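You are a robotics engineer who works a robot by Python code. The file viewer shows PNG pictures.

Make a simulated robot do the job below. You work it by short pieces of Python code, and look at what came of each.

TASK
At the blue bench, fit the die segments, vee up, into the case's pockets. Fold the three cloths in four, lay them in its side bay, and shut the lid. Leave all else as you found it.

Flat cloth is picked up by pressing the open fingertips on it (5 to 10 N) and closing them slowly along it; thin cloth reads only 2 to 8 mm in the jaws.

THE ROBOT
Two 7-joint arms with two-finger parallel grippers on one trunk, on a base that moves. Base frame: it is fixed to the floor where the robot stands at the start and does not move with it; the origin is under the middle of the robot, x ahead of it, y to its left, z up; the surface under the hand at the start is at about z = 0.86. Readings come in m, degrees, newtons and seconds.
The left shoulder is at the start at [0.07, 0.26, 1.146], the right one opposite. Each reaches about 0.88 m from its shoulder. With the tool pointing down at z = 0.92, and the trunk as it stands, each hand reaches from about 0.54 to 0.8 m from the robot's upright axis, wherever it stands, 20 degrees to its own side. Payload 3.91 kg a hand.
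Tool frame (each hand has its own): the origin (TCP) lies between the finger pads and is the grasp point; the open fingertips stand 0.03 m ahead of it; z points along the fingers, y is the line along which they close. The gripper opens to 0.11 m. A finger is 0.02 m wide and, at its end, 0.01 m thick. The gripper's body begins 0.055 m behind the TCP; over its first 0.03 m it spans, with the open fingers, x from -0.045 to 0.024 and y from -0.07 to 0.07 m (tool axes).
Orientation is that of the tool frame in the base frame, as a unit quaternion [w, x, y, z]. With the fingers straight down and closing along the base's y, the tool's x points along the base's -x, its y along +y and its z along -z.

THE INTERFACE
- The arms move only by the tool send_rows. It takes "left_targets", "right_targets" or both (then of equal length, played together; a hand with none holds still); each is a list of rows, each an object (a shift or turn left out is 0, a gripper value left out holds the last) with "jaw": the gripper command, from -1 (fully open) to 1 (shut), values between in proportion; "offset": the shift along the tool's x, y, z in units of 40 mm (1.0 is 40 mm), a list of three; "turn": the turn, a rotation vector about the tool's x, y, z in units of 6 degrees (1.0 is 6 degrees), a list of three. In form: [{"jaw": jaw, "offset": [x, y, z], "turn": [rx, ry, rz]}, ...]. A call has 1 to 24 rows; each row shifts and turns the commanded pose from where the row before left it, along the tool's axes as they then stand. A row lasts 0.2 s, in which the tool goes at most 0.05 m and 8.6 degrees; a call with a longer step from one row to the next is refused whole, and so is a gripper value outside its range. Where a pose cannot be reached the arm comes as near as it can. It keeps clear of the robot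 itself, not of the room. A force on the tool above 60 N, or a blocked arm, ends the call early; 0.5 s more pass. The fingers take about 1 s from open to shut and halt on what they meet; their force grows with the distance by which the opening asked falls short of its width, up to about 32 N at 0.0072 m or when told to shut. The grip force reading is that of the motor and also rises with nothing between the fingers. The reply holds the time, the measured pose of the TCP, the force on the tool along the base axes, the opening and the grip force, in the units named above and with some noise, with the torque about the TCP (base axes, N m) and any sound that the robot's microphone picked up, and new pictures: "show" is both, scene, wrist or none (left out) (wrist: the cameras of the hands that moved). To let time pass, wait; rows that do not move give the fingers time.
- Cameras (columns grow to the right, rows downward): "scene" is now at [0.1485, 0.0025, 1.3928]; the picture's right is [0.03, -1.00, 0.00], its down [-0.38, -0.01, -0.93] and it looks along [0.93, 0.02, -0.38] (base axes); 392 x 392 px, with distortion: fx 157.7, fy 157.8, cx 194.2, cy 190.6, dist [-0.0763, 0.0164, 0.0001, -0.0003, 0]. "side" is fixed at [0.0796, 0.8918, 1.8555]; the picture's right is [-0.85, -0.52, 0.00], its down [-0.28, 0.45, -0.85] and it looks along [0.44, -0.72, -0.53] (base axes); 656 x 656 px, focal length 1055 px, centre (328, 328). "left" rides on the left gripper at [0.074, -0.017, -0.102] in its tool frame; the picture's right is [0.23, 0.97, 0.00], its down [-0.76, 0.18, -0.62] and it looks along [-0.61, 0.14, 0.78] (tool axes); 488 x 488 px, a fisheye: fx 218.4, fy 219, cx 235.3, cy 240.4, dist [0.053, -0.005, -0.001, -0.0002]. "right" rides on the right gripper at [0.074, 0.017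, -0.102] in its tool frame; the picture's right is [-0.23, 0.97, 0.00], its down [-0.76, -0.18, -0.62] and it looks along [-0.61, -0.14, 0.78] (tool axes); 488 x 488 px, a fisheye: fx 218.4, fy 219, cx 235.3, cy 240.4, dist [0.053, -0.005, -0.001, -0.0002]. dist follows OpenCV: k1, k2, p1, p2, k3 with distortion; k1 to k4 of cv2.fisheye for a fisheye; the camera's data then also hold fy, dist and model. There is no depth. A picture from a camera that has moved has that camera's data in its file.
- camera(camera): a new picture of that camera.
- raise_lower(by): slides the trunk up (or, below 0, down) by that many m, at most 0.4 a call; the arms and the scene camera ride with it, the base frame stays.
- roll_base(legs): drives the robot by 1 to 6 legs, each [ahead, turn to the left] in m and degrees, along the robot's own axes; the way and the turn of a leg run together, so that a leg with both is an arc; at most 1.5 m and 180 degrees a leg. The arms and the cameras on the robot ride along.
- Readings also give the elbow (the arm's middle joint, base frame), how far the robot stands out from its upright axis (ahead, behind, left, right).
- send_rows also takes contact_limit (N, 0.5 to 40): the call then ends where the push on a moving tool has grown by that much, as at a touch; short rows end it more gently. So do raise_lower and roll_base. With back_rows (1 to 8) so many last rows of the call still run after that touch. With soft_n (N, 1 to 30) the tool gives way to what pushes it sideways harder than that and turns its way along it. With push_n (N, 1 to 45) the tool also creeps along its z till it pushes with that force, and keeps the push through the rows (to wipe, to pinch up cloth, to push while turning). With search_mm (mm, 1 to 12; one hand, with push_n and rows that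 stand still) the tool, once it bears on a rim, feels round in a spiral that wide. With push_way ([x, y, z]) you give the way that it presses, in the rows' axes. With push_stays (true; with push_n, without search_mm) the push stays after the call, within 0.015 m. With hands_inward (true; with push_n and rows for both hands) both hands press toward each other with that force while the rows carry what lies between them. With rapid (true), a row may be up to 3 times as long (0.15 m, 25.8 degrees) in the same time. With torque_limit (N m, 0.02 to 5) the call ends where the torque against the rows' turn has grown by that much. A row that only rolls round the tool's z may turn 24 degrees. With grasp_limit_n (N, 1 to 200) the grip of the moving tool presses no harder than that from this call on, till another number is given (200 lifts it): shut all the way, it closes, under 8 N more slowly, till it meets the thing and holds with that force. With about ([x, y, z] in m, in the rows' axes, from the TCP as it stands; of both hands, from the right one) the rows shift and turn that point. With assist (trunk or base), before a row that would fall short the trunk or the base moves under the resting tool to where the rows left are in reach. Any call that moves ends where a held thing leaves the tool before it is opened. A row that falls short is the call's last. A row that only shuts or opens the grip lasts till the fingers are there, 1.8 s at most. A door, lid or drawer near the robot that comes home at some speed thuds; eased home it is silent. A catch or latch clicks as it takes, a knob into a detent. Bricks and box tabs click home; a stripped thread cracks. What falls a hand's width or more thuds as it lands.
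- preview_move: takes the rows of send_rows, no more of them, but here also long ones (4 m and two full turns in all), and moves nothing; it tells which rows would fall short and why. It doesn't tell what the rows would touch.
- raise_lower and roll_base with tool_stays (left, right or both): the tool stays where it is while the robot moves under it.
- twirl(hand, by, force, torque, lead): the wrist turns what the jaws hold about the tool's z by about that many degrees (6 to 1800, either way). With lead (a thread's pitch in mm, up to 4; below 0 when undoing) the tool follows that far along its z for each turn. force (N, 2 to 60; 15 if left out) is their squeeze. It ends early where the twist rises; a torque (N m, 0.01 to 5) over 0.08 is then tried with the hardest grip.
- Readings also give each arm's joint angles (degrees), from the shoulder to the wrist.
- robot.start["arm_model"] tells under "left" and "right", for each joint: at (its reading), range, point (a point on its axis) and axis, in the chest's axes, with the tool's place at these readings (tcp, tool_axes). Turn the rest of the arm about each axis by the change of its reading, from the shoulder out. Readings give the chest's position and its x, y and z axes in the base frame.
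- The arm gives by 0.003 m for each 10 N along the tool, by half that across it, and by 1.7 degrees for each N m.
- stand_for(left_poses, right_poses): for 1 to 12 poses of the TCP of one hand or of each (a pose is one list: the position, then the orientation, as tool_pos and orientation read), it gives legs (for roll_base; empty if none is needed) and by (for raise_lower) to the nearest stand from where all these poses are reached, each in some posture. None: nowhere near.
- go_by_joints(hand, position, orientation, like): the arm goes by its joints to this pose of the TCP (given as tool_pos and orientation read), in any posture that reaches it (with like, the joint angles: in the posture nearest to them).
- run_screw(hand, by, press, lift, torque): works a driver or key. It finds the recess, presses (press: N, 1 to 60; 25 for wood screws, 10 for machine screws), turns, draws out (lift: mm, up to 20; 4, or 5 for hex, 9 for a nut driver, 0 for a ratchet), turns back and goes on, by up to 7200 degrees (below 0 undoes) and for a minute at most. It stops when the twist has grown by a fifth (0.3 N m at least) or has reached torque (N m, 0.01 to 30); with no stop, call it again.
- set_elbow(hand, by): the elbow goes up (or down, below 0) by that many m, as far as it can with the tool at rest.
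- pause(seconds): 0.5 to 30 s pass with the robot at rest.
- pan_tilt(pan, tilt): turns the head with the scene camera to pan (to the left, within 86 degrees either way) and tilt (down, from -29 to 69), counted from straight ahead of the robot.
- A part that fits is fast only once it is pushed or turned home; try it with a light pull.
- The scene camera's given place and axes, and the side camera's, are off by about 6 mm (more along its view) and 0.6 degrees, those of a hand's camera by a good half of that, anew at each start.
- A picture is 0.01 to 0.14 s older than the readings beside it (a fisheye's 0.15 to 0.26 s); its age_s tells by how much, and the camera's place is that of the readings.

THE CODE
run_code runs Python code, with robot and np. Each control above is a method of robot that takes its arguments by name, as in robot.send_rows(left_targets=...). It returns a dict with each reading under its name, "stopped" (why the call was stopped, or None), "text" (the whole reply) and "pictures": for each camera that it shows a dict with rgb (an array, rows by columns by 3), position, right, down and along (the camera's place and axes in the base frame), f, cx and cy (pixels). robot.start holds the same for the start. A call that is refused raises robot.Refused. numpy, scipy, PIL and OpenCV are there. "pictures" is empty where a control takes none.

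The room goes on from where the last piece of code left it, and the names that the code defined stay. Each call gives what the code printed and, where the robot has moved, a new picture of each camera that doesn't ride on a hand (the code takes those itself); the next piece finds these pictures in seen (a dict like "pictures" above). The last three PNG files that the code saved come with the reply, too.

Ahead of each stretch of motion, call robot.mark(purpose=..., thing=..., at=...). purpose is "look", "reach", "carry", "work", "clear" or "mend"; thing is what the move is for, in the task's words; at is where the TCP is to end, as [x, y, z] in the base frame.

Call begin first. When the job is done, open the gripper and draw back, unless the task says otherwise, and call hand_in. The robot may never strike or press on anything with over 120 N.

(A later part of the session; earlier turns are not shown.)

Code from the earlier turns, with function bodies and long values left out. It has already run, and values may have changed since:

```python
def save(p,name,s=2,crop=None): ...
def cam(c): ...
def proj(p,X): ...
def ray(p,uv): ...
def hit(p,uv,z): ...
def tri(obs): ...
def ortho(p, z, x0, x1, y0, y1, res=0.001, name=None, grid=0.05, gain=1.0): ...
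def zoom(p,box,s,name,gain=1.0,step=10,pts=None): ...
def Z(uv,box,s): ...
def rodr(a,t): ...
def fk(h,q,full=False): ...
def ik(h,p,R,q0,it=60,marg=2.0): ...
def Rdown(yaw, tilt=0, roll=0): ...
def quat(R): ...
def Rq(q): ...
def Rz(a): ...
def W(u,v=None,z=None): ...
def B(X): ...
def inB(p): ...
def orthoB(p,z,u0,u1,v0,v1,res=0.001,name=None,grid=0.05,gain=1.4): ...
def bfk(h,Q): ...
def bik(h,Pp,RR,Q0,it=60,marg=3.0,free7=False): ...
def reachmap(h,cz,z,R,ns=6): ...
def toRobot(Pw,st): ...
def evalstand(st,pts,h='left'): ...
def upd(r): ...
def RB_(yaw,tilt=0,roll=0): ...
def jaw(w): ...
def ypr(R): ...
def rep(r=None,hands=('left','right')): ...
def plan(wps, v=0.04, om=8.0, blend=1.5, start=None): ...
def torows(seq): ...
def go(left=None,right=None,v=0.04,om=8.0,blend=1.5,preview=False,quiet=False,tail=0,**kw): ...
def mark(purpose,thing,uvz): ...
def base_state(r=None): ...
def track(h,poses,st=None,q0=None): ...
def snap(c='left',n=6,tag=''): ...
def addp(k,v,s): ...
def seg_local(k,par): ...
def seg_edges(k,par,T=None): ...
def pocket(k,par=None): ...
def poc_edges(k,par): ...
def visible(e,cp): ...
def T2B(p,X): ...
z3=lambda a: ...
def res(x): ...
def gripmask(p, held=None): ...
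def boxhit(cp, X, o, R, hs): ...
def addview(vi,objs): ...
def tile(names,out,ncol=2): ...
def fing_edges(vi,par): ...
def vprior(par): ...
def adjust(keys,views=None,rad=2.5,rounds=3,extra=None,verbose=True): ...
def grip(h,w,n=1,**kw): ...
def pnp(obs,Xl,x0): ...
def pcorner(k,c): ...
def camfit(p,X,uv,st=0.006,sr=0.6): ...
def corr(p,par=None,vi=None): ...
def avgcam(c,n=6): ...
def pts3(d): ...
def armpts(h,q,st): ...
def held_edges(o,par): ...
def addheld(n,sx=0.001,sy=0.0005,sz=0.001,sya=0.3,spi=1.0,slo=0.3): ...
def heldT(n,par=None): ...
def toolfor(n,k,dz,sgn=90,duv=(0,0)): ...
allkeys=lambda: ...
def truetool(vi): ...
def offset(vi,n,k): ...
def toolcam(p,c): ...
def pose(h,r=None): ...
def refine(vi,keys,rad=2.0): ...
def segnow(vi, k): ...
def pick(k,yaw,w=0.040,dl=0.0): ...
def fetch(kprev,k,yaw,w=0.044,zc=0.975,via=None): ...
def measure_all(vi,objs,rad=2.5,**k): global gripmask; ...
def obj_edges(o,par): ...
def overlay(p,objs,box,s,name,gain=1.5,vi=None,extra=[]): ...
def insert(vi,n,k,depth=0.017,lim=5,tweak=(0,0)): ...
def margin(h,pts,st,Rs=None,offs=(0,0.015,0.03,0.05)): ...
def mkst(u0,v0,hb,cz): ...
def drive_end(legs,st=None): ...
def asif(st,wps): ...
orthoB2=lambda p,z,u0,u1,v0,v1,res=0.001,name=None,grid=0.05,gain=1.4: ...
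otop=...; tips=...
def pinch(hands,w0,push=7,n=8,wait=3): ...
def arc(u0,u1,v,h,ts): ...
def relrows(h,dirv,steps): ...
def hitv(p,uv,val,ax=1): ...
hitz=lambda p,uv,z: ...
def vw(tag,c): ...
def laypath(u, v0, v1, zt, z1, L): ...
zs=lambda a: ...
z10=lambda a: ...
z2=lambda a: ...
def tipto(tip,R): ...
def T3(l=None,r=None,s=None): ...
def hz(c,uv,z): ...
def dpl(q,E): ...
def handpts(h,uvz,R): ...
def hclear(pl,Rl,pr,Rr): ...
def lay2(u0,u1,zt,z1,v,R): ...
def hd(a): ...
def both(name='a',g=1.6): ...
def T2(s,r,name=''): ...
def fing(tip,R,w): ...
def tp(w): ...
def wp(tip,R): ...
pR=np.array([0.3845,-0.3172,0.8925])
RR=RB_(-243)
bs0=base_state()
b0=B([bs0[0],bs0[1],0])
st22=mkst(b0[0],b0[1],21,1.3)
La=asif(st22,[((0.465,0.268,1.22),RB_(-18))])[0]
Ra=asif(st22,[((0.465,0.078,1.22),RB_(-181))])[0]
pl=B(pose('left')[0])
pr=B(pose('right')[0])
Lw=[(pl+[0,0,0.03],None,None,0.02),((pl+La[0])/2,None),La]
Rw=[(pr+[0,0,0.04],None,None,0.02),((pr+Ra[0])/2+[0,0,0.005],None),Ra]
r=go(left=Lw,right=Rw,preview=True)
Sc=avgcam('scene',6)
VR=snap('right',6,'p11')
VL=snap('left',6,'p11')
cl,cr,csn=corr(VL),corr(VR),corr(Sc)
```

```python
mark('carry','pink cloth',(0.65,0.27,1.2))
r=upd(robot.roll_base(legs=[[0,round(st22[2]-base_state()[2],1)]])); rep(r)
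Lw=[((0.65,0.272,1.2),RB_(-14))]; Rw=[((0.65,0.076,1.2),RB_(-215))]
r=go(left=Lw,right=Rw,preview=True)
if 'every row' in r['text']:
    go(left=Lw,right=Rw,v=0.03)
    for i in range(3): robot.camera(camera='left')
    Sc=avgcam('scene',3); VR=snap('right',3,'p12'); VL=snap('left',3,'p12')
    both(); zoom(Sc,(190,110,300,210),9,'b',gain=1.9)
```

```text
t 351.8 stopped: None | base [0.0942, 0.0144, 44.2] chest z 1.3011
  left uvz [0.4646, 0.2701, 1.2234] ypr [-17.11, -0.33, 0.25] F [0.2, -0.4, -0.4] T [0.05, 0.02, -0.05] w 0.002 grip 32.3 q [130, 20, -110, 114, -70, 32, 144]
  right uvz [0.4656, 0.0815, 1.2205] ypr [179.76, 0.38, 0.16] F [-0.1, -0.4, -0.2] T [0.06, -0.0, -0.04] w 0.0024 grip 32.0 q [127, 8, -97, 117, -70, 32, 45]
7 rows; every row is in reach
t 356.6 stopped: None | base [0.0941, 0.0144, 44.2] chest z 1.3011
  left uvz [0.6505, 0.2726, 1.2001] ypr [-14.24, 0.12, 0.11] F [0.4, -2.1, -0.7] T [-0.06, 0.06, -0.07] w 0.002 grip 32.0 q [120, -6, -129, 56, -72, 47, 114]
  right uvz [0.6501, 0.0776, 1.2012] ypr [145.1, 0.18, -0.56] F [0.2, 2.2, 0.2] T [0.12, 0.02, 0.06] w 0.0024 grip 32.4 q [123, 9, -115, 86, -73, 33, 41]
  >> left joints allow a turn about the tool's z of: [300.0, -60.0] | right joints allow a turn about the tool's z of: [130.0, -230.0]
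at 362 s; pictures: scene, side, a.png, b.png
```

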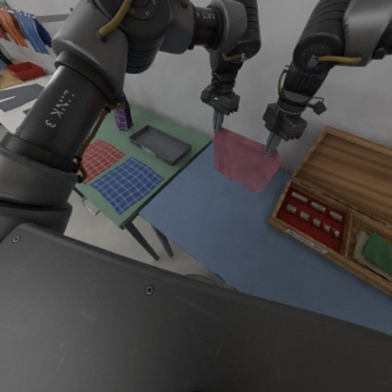

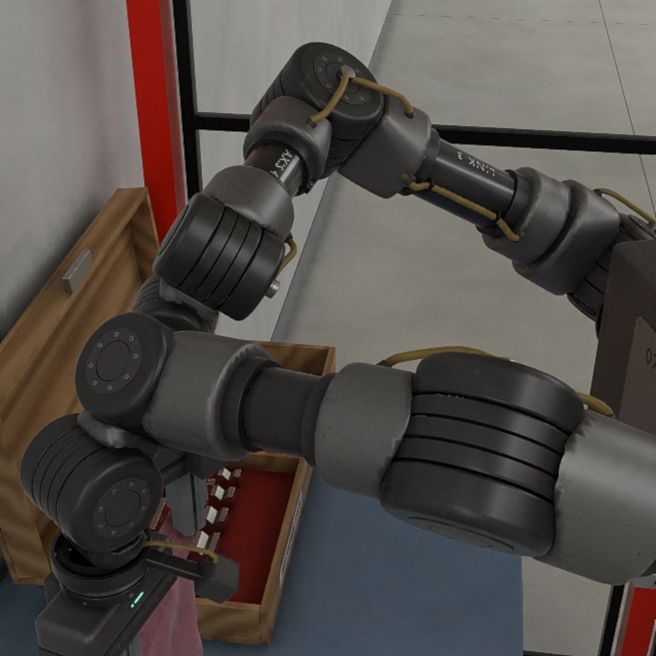

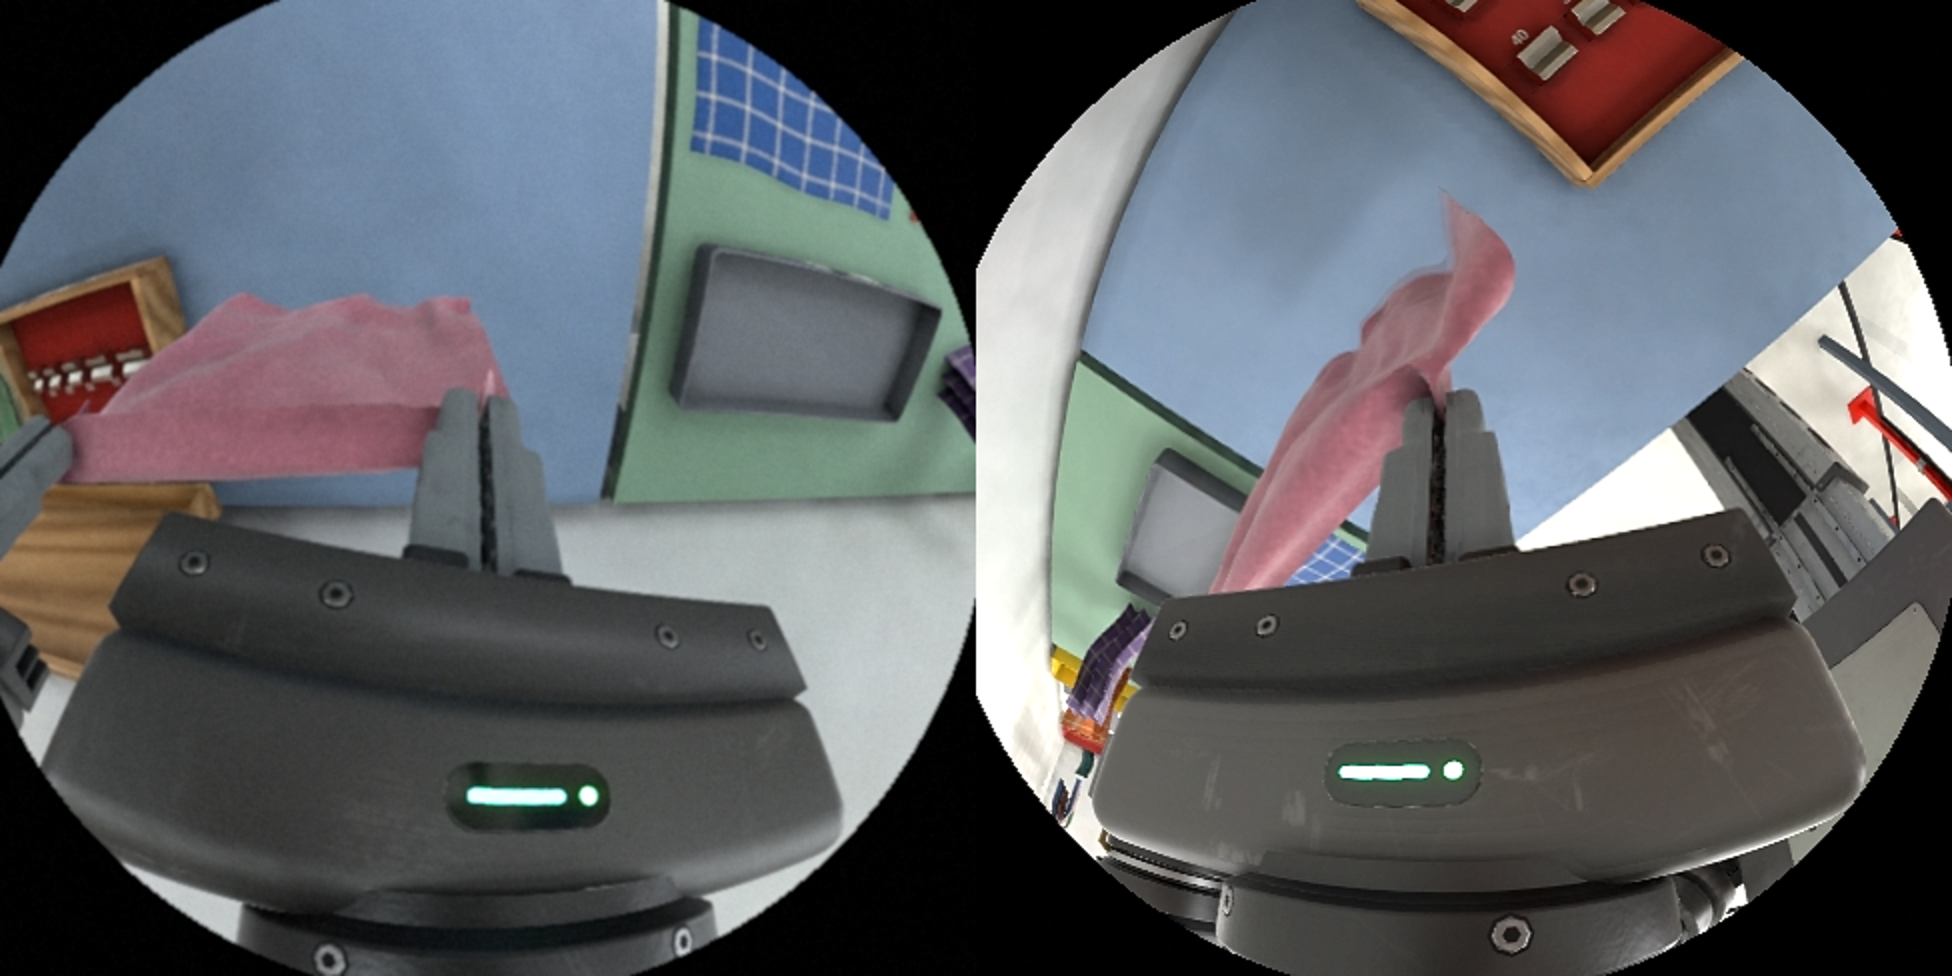

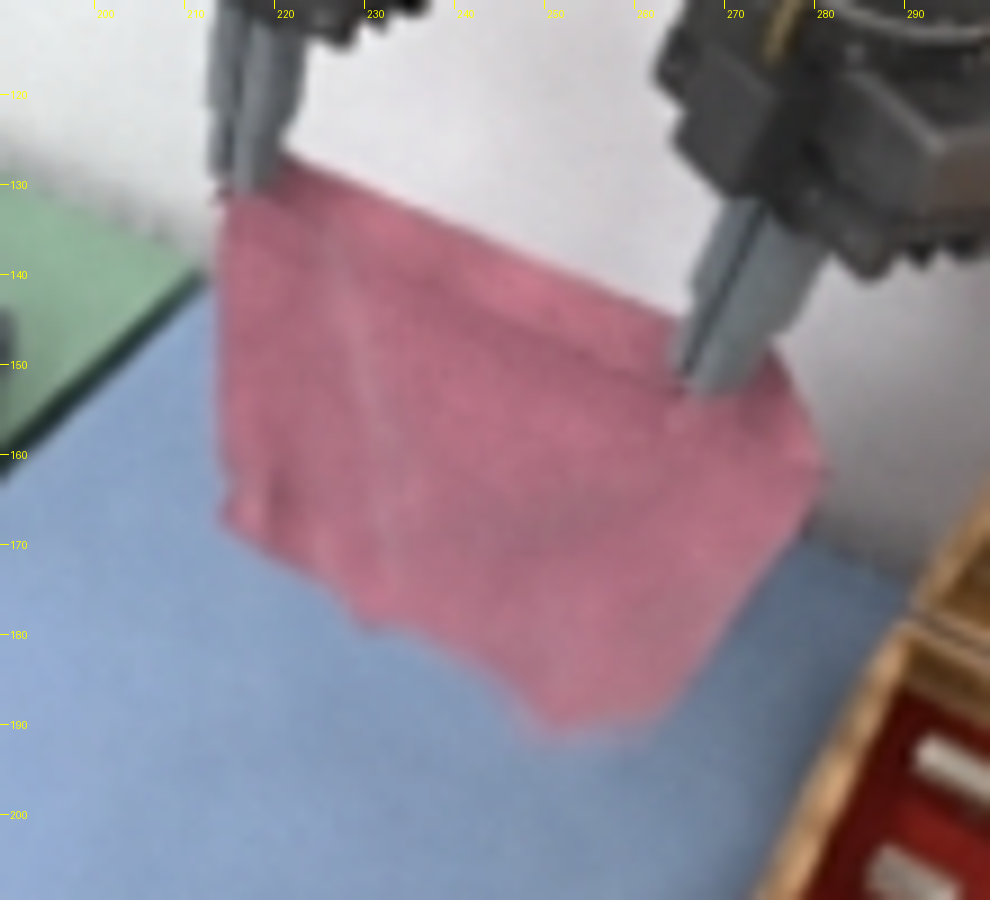

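```python
D=[(0.658,1.168),(0.63,1.143),(0.592,1.11),(0.542,1.062),(0.482,1.0),(0.422,0.937),(0.378,0.897)]
Lw=[((u,0.27,z),RB_(y),None,0.02) for (u,z),y in zip(D,(-14,-14,-15,-16,-17,-18,-19))]
Rw=[((u,0.078,z),RB_(y),None,0.02) for (u,z),y in zip(D,(-215,-215,-213,-210,-205,-198,-192))]
r=go(left=Lw,right=Rw,preview=True)
if 'every row' in r['text']:
    mark('work','pink cloth',Lw[-1][0])
    go(left=Lw,right=Rw)
    Sc=avgcam('scene',4); VR=snap('right',4,'p13'); VL=snap('left',4,'p13')
    both(); zoom(Sc,(160,165,270,275),9,'c',gain=2.0)
```

```text
23 rows; every row is in reach
t 366.5 stopped: None | base [0.0942, 0.0144, 44.2] chest z 1.304
  left uvz [0.3771, 0.2722, 0.8975] ypr [-18.95, -0.23, 0.12] F [0.5, 0.6, -0.4] T [-0.06, 0.06, -0.03] w 0.002 grip 31.6 q [89, 20, -125, 123, -60, -18, 147]
  right uvz [0.379, 0.0788, 0.8975] ypr [167.71, 0.01, 0.11] F [0.1, -0.0, 0.0] T [0.03, 0.01, -0.04] w 0.0024 grip 31.5 q [88, -11, -122, 117, -61, -15, 68]
  >> left joints allow a turn about the tool's z of: [320.0, -20.0] | right joints allow a turn about the tool's z of: [100.0, -240.0]
at 367 s; pictures: scene, side, a.png, c.png
```

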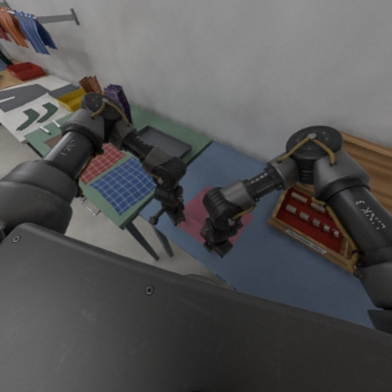

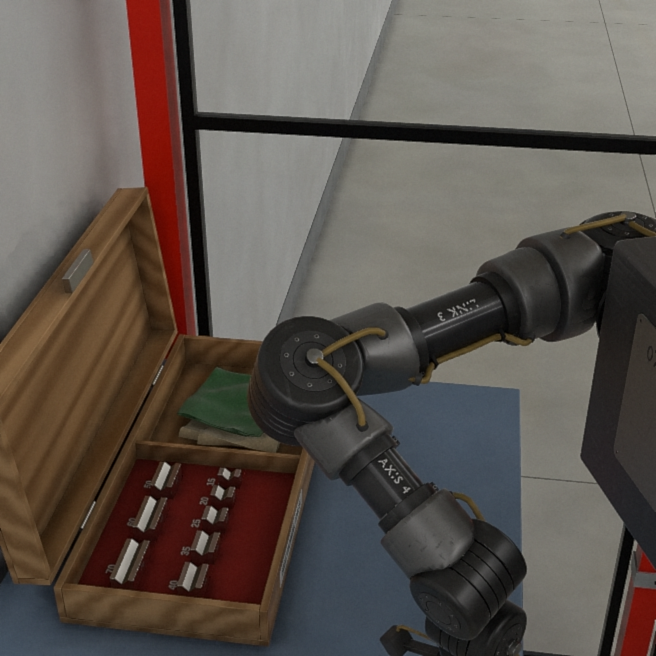

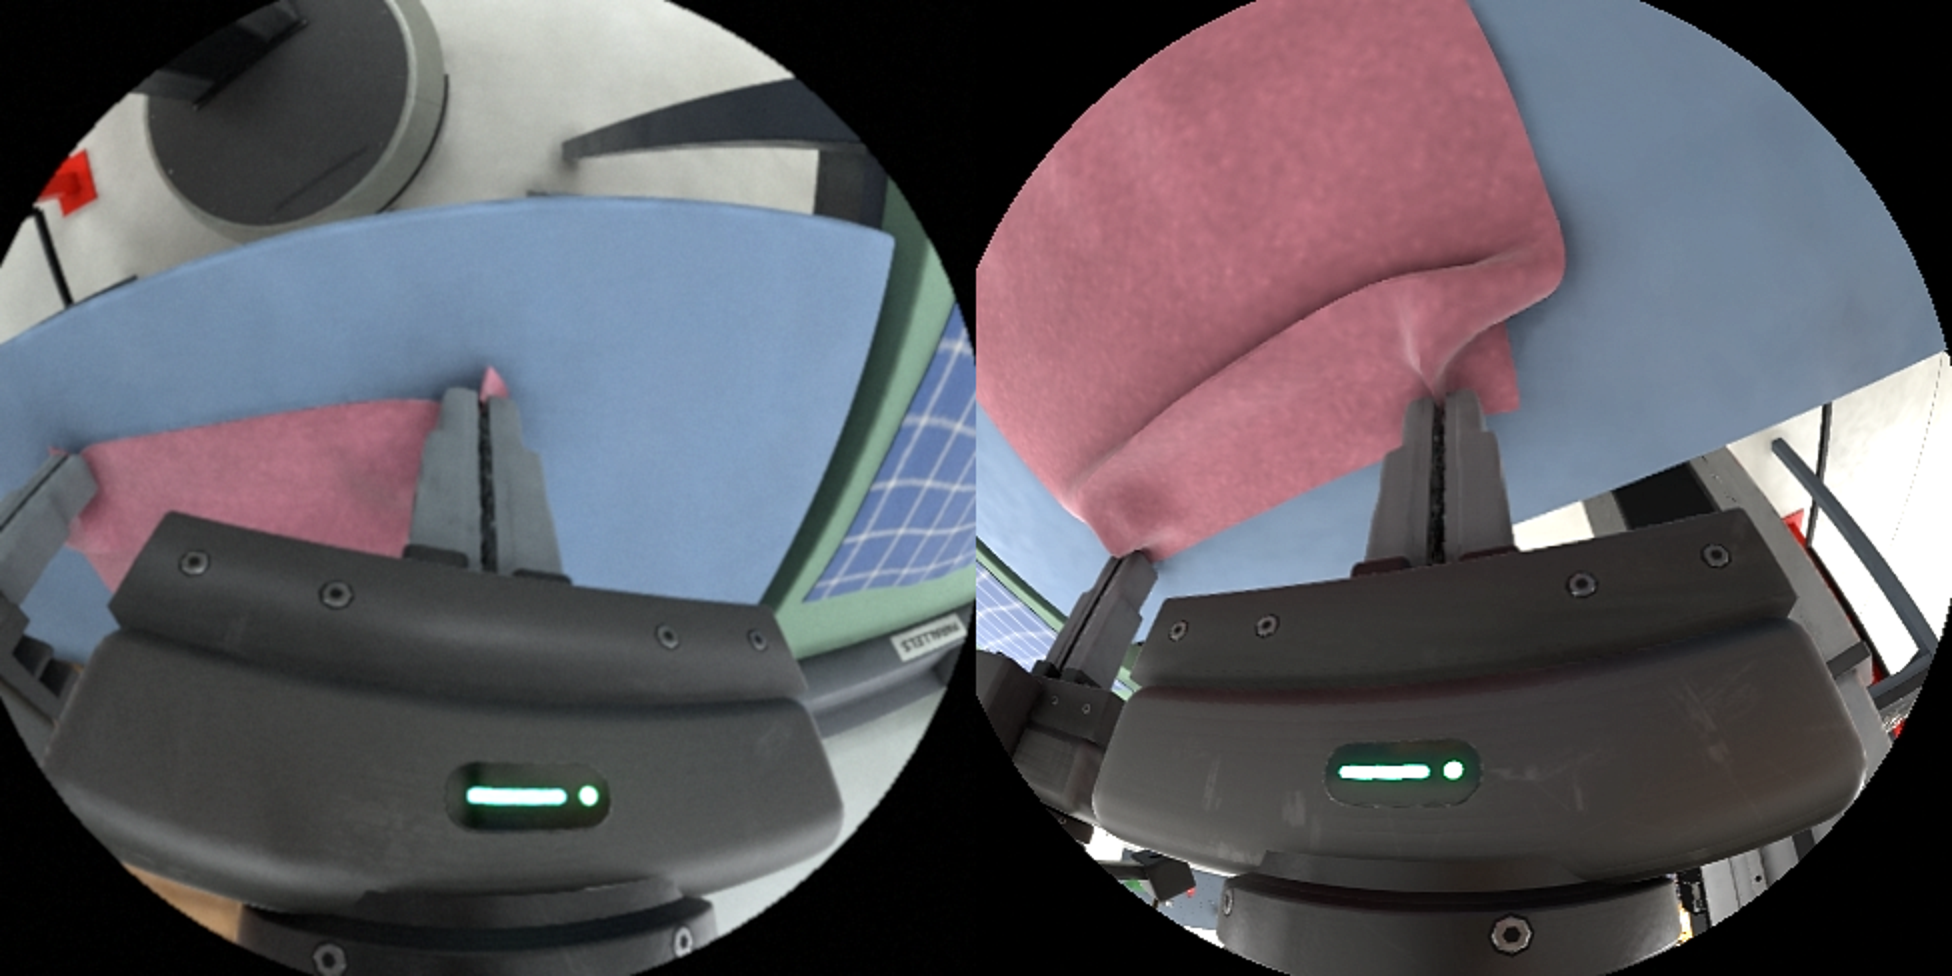

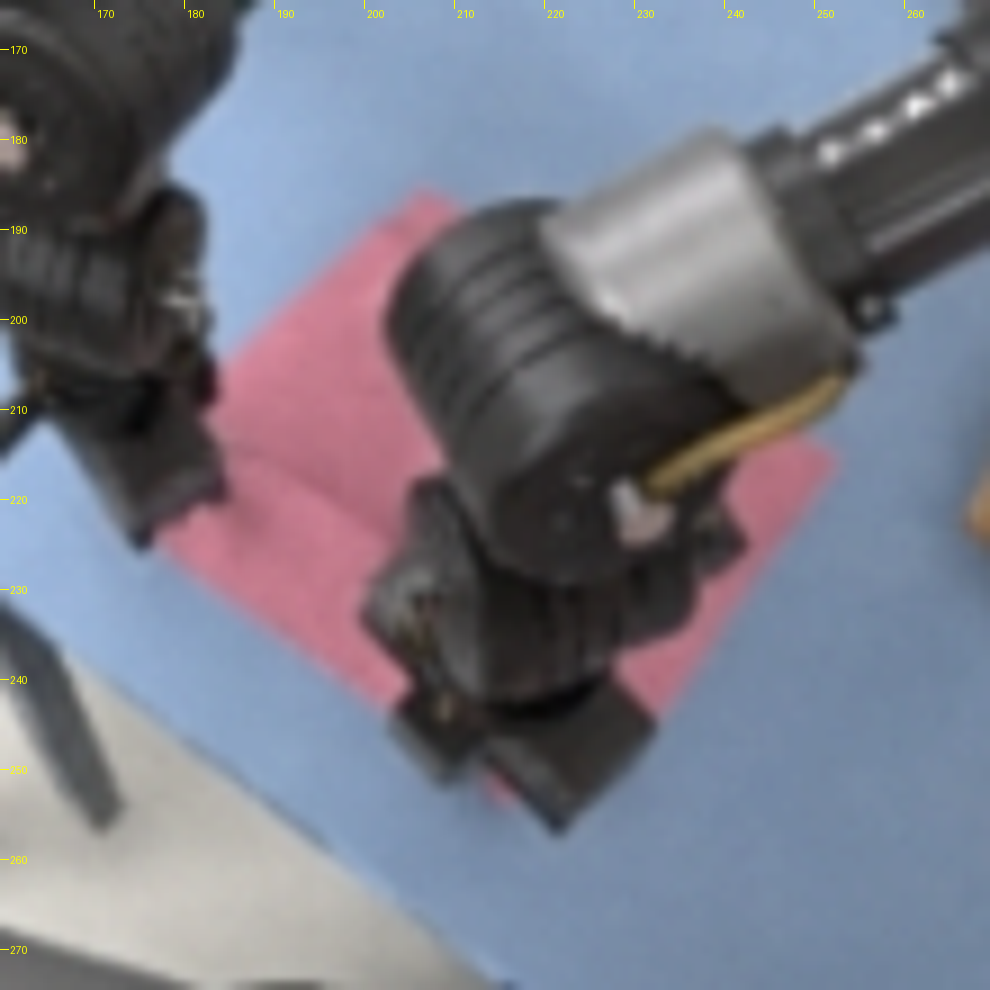

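```python
pl=B(pose('left')[0]); pr=B(pose('right')[0])
a=pl+[-0.018,0,0.001]; b=pr+[-0.022,0,0.001]
Lw=[(a,None,None,0.008),(a+[0,0,0.002],None,0.036,0.0007),(a+[-0.002,0.004,0.014],None,0.042,0.008),(a+[0,0.008,0.05],RB_(-28),0.046,0.02),((0.475,0.288,0.975),RB_(-90))]
Rw=[(b,None,None,0.008),(b+[0,0,0.002],None,0.046,0.0007),(b+[-0.002,-0.004,0.014],None,0.05,0.008),(b+[0,-0.01,0.05],RB_(-202),0.046,0.02),((0.475,0.035,0.975),RB_(-270))]
r=go(left=Lw,right=Rw,v=0.035,preview=True)
if 'every row' in r['text']:
    mark('work','pink cloth',a)
    go(left=Lw,right=Rw,v=0.035)
    Sc=avgcam('scene',4); VR=snap('right',5,'p14'); VL=snap('left',5,'p14')
    both(); otop(VL,0.863,(0.48,0.16),0.17,'t1',res=0.0004,gain=1.6,polys=tips(VL)); otop(VR,0.863,(0.48,0.14),0.17,'t2',res=0.0004,gain=1.6,polys=tips(VR)); tile(['t1','t2'],'b'); zoom(Sc,(160,165,270,275),9,'c',gain=1.8)
```

```text
20 rows; every row is in reach
t 371.4 stopped: None | base [0.0942, 0.0144, 44.2] chest z 1.3004
  left uvz [0.4758, 0.2877, 0.9745] ypr [-89.91, -0.35, -0.1] F [0.2, 0.1, 0.1] T [-0.01, 0.02, -0.02] w 0.0461 grip 0.1 q [102, 18, -123, 110, -59, 2, 68]
  right uvz [0.4758, 0.0352, 0.9761] ypr [90.09, 0.16, -0.03] F [0.1, -0.1, 0.0] T [0.02, 0.01, -0.01] w 0.0458 grip 0.1 q [96, 9, -112, 123, -69, -6, 133]
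  >> left joints allow a turn about the tool's z of: [240.0, -110.0] | right joints allow a turn about the tool's z of: [40.0, -300.0]
at 371 s; pictures: scene, side, a.png, b.png, c.png
```

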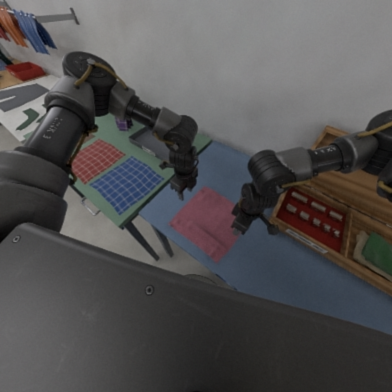

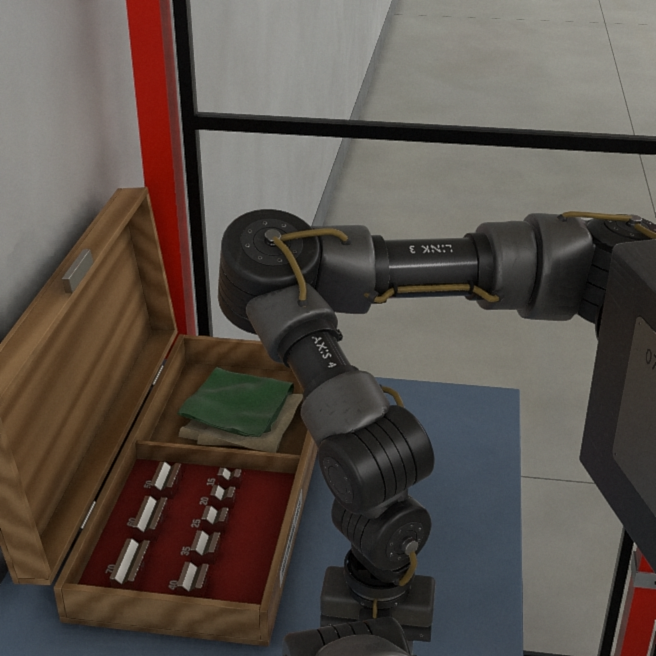

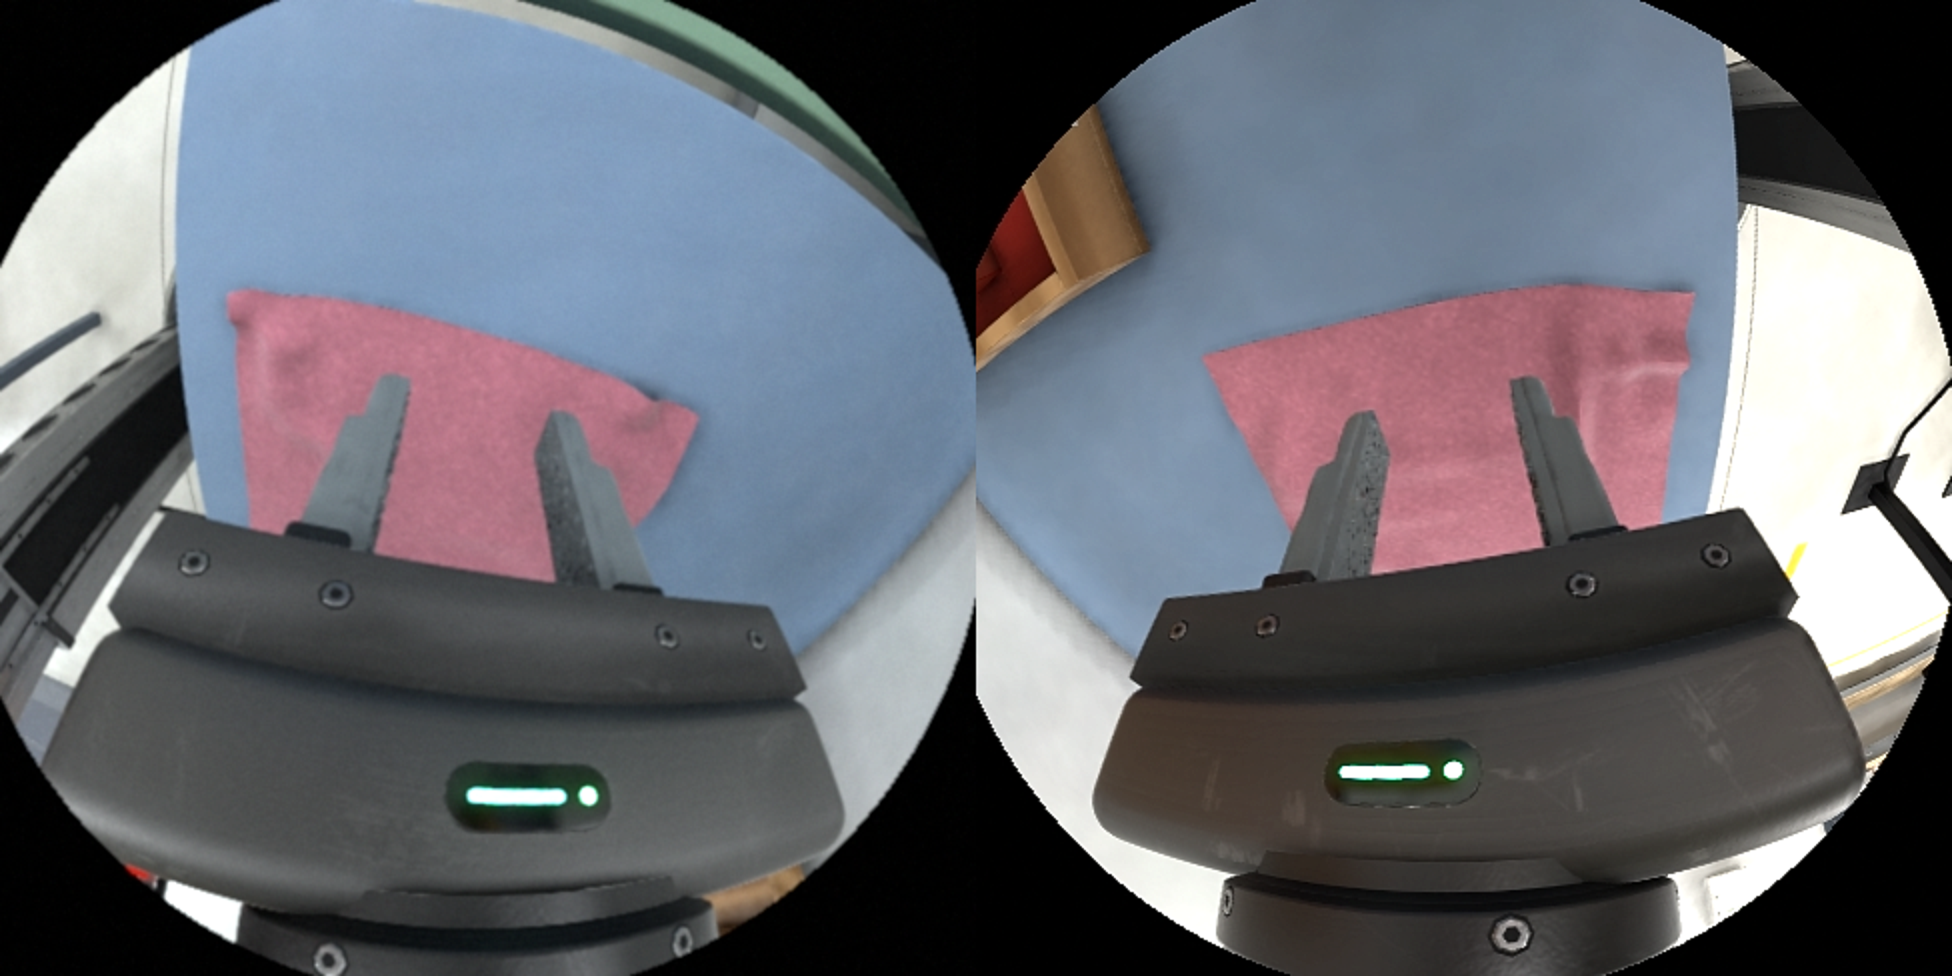

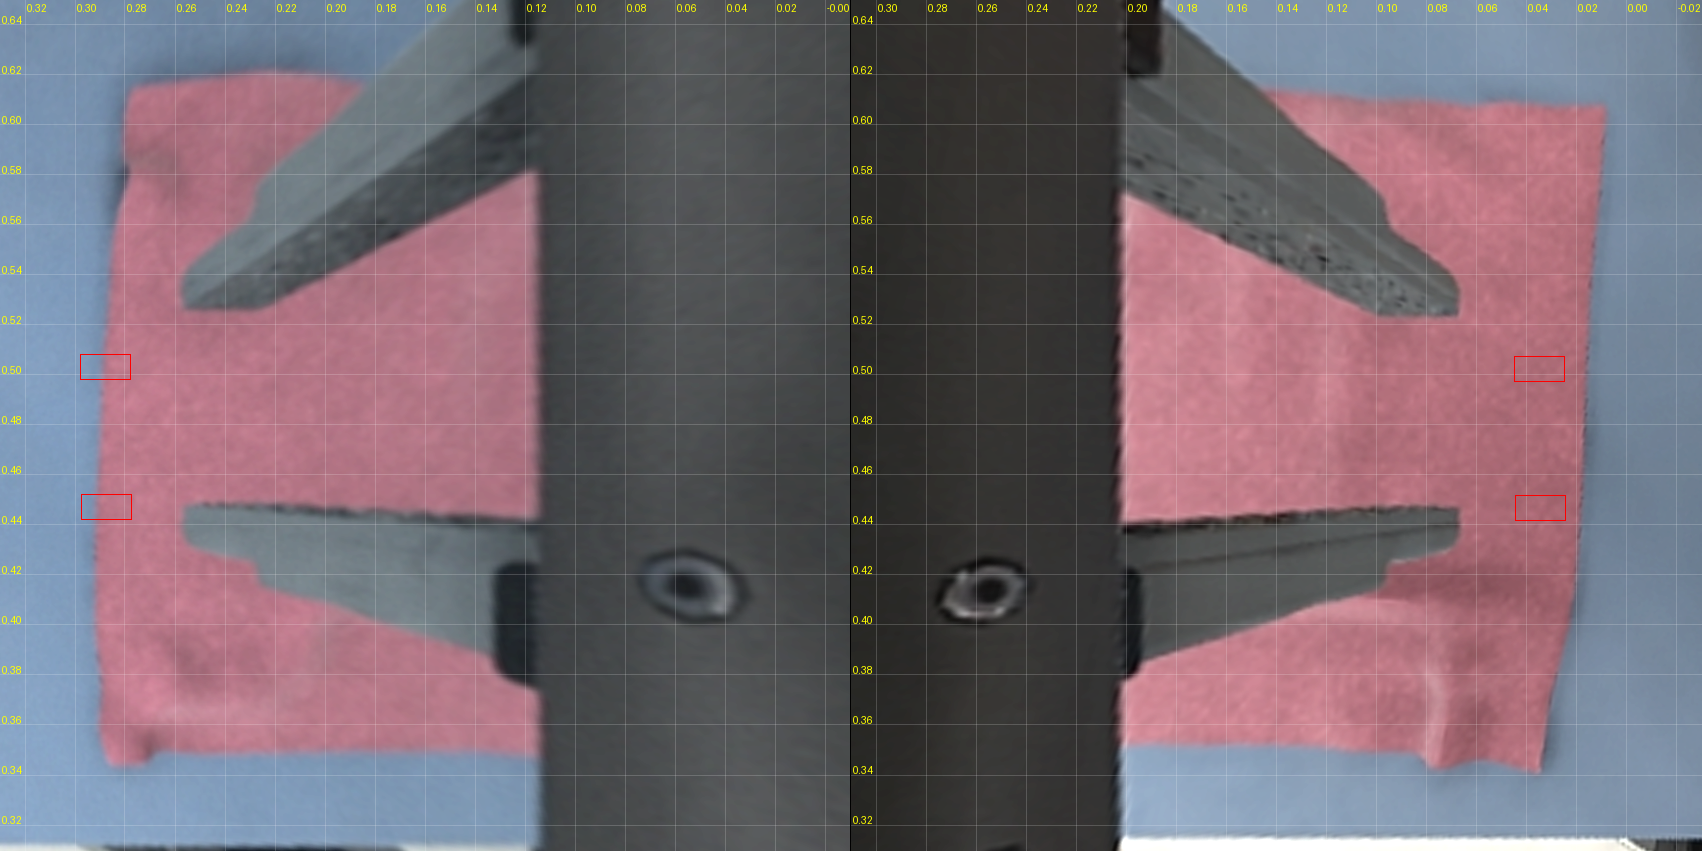

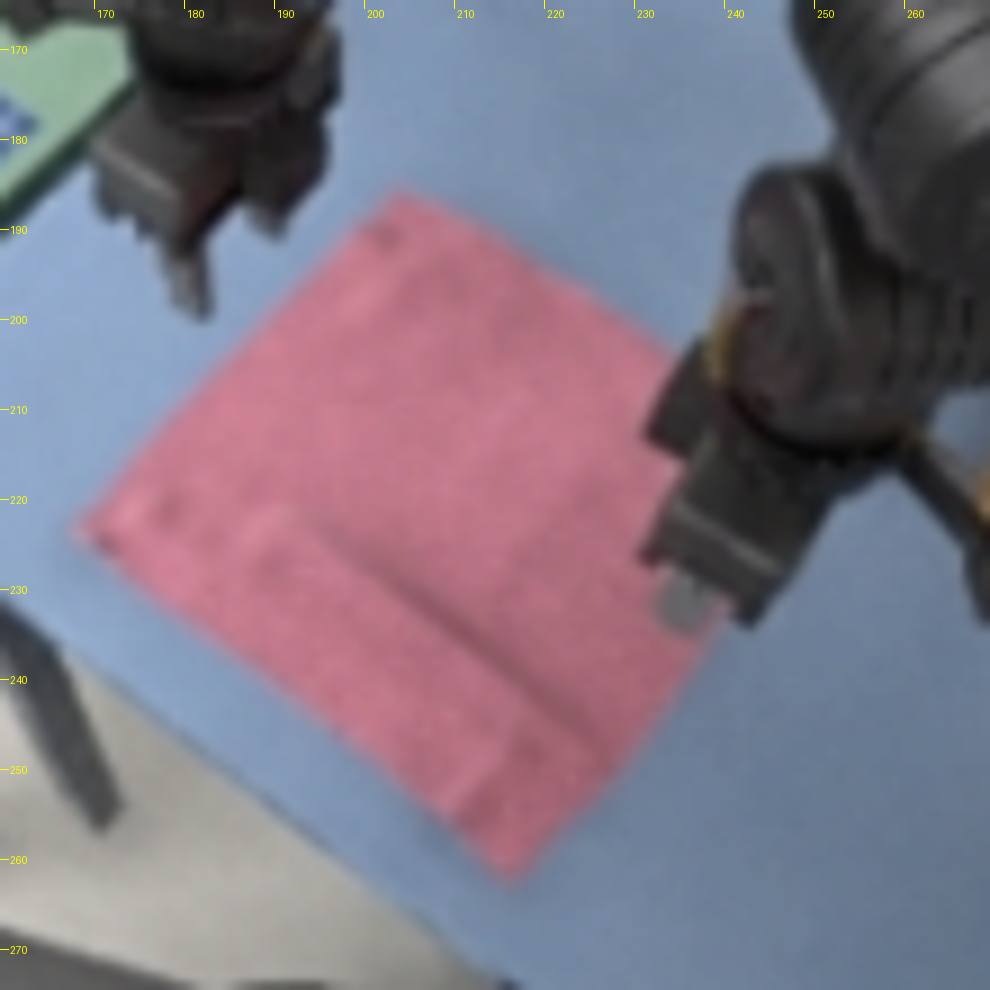

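```python
mark('reach','pink cloth',(0.4795,0.275,0.892))
go(left=[((0.4795,0.275,0.912),RB_(-93),0.046),((0.4795,0.2745,0.8955),None,None,0.009)],
   right=[((0.4735,0.0315,0.912),RB_(-273),0.046),((0.4735,0.0315,0.8955),None,None,0.009)],v=0.03)
r=pinch(['left','right'],0.046,push=7,n=8,wait=2)
wl,wr=r['left_gripper_width'],r['right_gripper_width']
if 0.0015<wl<0.012 and 0.0015<wr<0.012:
    mark('work','pink cloth',(0.565,0.285,1.035))
    go(left=[((0.479,0.275,0.95),RB_(-92),0.0,0.02),((0.495,0.278,1.02),RB_(-90)),((0.565,0.285,1.035),None)],right=[((0.475,0.031,0.95),RB_(-272),0.0,0.02),((0.495,0.034,1.02),RB_(-270)),((0.565,0.041,1.035),None)],v=0.025)
    for i in range(2): robot.camera(camera='left')
Sc=avgcam('scene',4); VR=snap('right',3,'p15'); VL=snap('left',3,'p15')
both(); zoom(Sc,(170,145,280,255),9,'c',gain=1.8)
```

```text
t 373.6 stopped: None | base [0.0942, 0.0144, 44.2] chest z 1.3019
  left uvz [0.4793, 0.2751, 0.8956] ypr [-92.87, -0.09, -0.07] F [0.5, 0.1, 0.0] T [-0.01, 0.06, -0.01] w 0.0461 grip 0.0 q [90, 15, -123, 102, -58, -6, 60]
  right uvz [0.4743, 0.0332, 0.8959] ypr [87.04, 0.13, -0.19] F [0.3, -0.3, -0.3] T [0.06, 0.03, 0.0] w 0.0458 grip 0.0 q [86, 8, -118, 115, -65, -15, 129]
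  >> left joints allow a turn about the tool's z of: [240.0, -120.0] | right joints allow a turn about the tool's z of: [40.0, -310.0]
t 377.6 stopped: None | base [0.0942, 0.0144, 44.2] chest z 1.302
  left uvz [0.4792, 0.2748, 0.8917] ypr [-92.87, -0.36, 0.31] F [1.2, -0.6, 7.3] T [0.03, 0.03, -0.02] w 0.0024 grip 31.9 q [90, 15, -123, 101, -58, -6, 60]
  right uvz [0.474, 0.0329, 0.8913] ypr [87.13, 0.13, -0.19] F [1.4, -0.2, 8.2] T [-0.01, 0.07, -0.01] w 0.0022 grip 31.9 q [86, 8, -118, 114, -65, -16, 129]
  >> left joints allow a turn about the tool's z of: [240.0, -120.0] | right joints allow a turn about the tool's z of: [40.0, -300.0]
t 380.2 stopped: None | base [0.0942, 0.0144, 44.2] chest z 1.3001
  left uvz [0.5662, 0.2854, 1.0322] ypr [-90.23, 0.1, 0.06] F [0.3, 0.1, -0.3] T [-0.03, 0.04, -0.03] w 0.0022 grip 31.7 q [104, 12, -117, 89, -66, 14, 56]
  right uvz [0.5678, 0.0412, 1.0331] ypr [89.67, 0.19, 0.13] F [0.0, -0.2, -0.4] T [0.04, 0.0, -0.02] w 0.0022 grip 31.8 q [103, 15, -110, 110, -70, 6, 116]
  >> left joints allow a turn about the tool's z of: [240.0, -120.0] | right joints allow a turn about the tool's z of: [50.0, -290.0]
at 382 s; pictures: scene, side, a.png, c.png
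```

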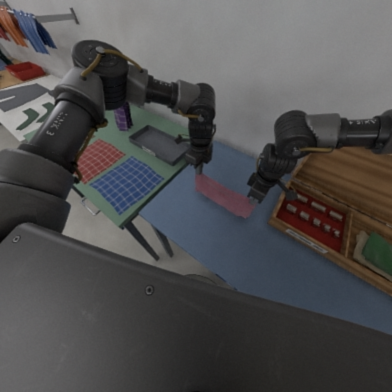

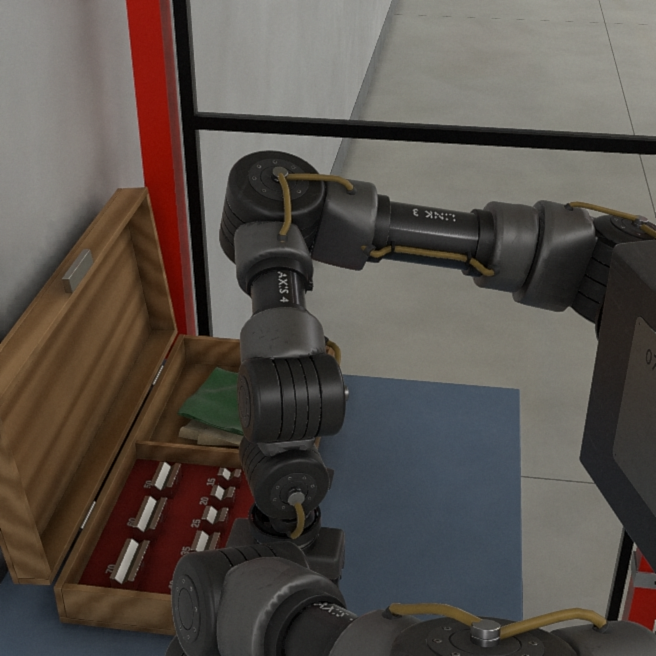

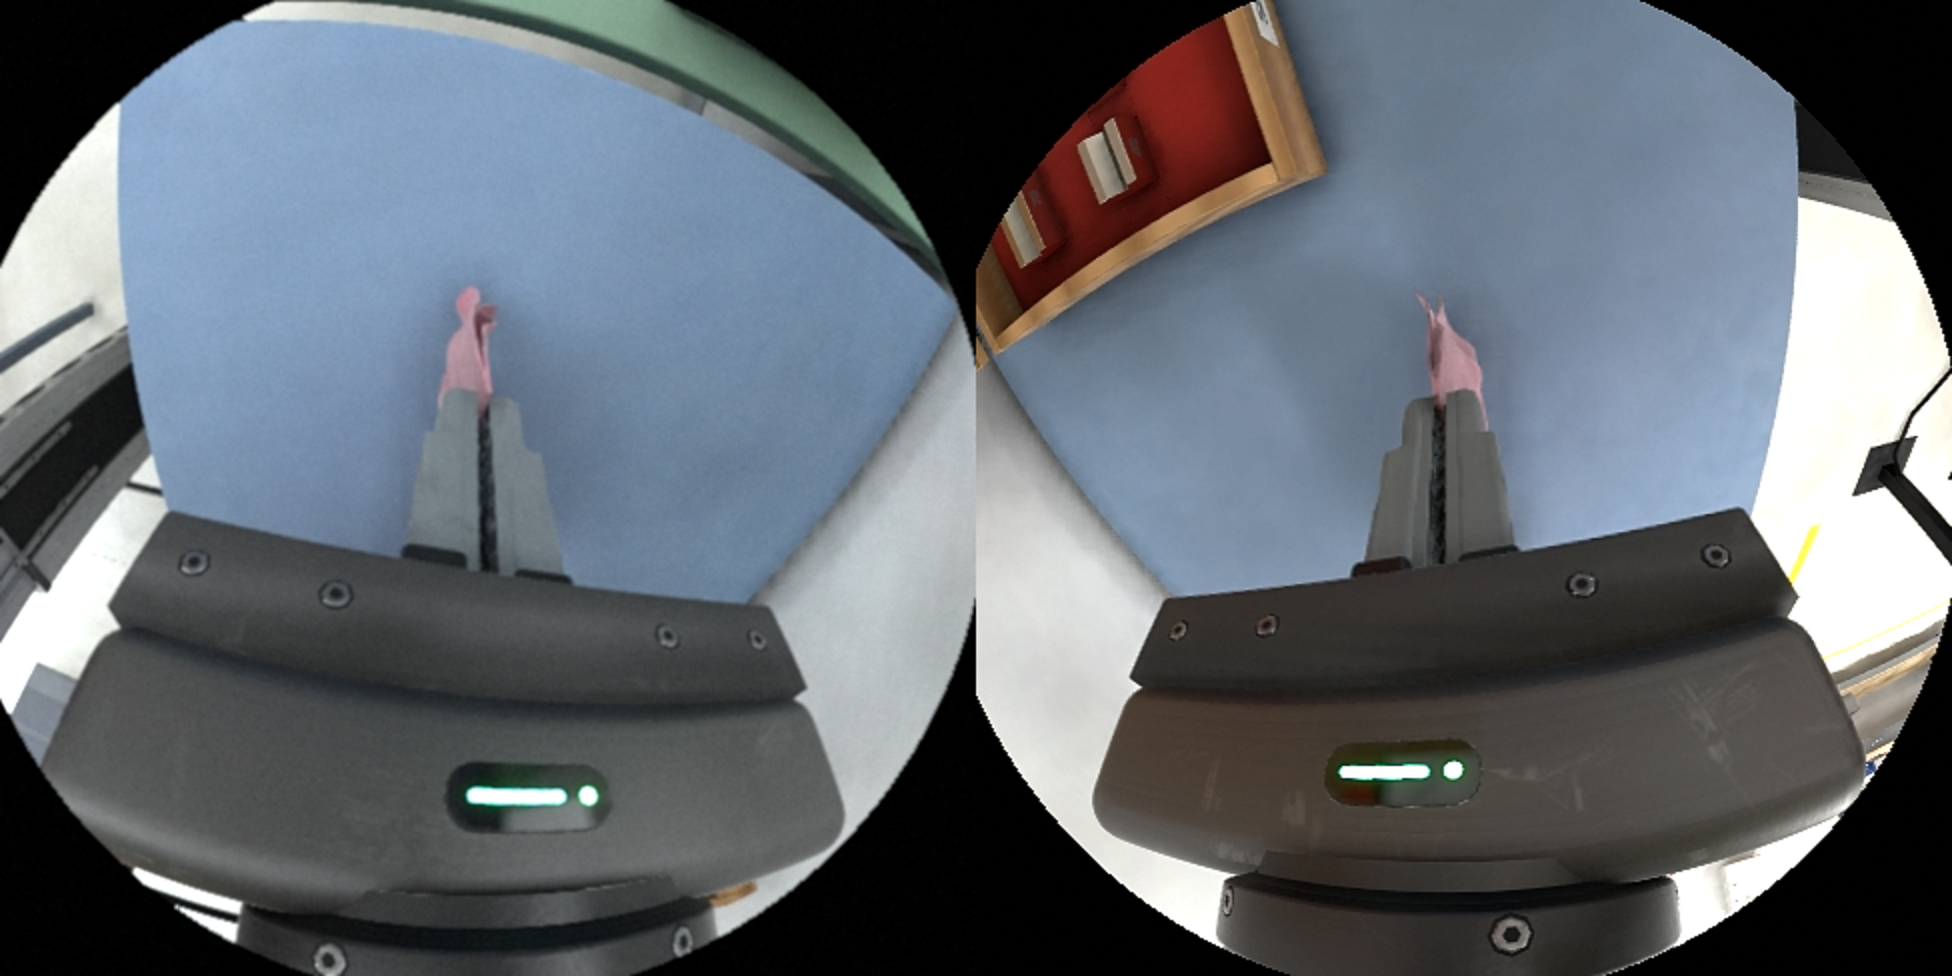

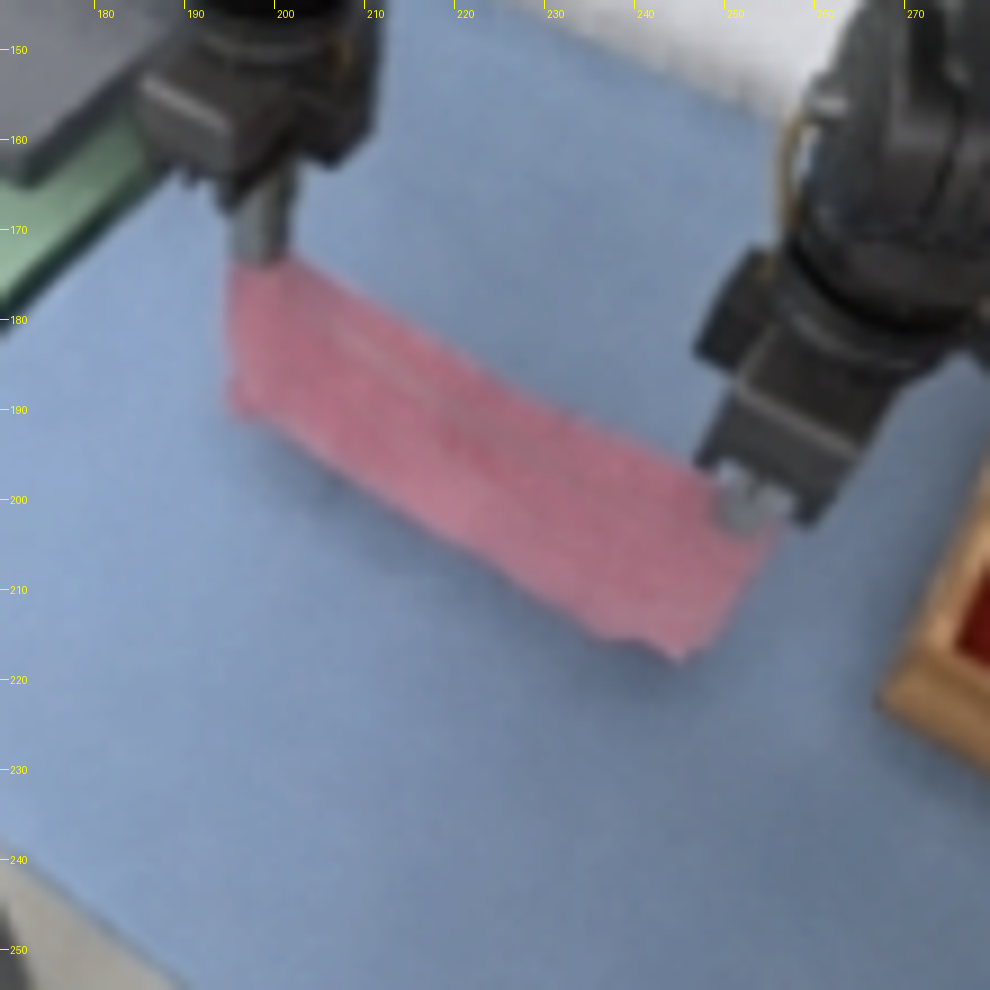

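```python
D=[(0.56,1.019),(0.538,1.005),(0.513,0.987),(0.486,0.962),(0.459,0.934),(0.439,0.911),(0.43,0.901)]
rolls=[0,0,3,7,12,16,18]
Lw=[(tipto((u,0.285,z-0.03),RB_(-90,0,a)),RB_(-90,0,a),None,0.018) for (u,z),a in zip(D,rolls)]
Rw=[(tipto((u,0.041,z-0.03),RB_(-270,0,-a)),RB_(-270,0,-a),None,0.018) for (u,z),a in zip(D,rolls)]
pl=Lw[-1][0]; pr=Rw[-1][0]
L2=[(pl+[-0.002,0,0.003],None,0.024,0.0012),(pl+[-0.012,0,0.012],None,0.03,0.007),(pl+[-0.02,0.002,0.045],RB_(-90,0,12),None,0.018),((0.43,0.325,1.01),RB_(-95)),((0.48,0.36,1.06),RB_(-100),0.04)]
R2=[(pr+[-0.002,0,0.003],None,0.024,0.0012),(pr+[-0.012,0,0.012],None,0.03,0.007),(pr+[-0.02,0,0.045],RB_(-268,0,-12),None,0.018),((0.43,0.10,0.985),RB_(-225),0.052),((0.487,0.162,0.975),RB_(-180))]
r=go(left=Lw+L2,right=Rw+R2,preview=True)
if 'every row' in r['text']:
    mark('work','pink cloth',pl)
    r=go(left=Lw,right=Rw)
    VR=snap('right',2,'p16'); VL=snap('left',2,'p16'); both()
```

```text
31 rows; every row is in reach
t 384.8 stopped: None | base [0.0942, 0.0144, 44.2] chest z 1.2956
  left uvz [0.4212, 0.2858, 0.8991] ypr [-89.8, 0.08, 17.75] F [0.3, 0.3, -0.2] T [-0.01, 0.07, -0.04] w 0.0022 grip 32.3 q [88, 26, -124, 125, -55, -38, 71]
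  right uvz [0.4219, 0.0412, 0.9004] ypr [90.21, -0.05, -18.0] F [0.1, -0.2, 0.0] T [0.05, 0.06, 0.0] w 0.0022 grip 31.7 q [90, -16, -127, 124, -77, -26, 163]
  >> left joints allow a turn about the tool's z of: [240.0, -100.0] | right joints allow a turn about the tool's z of: [10.0, -330.0]
at 385 s; pictures: scene, side, a.png
```

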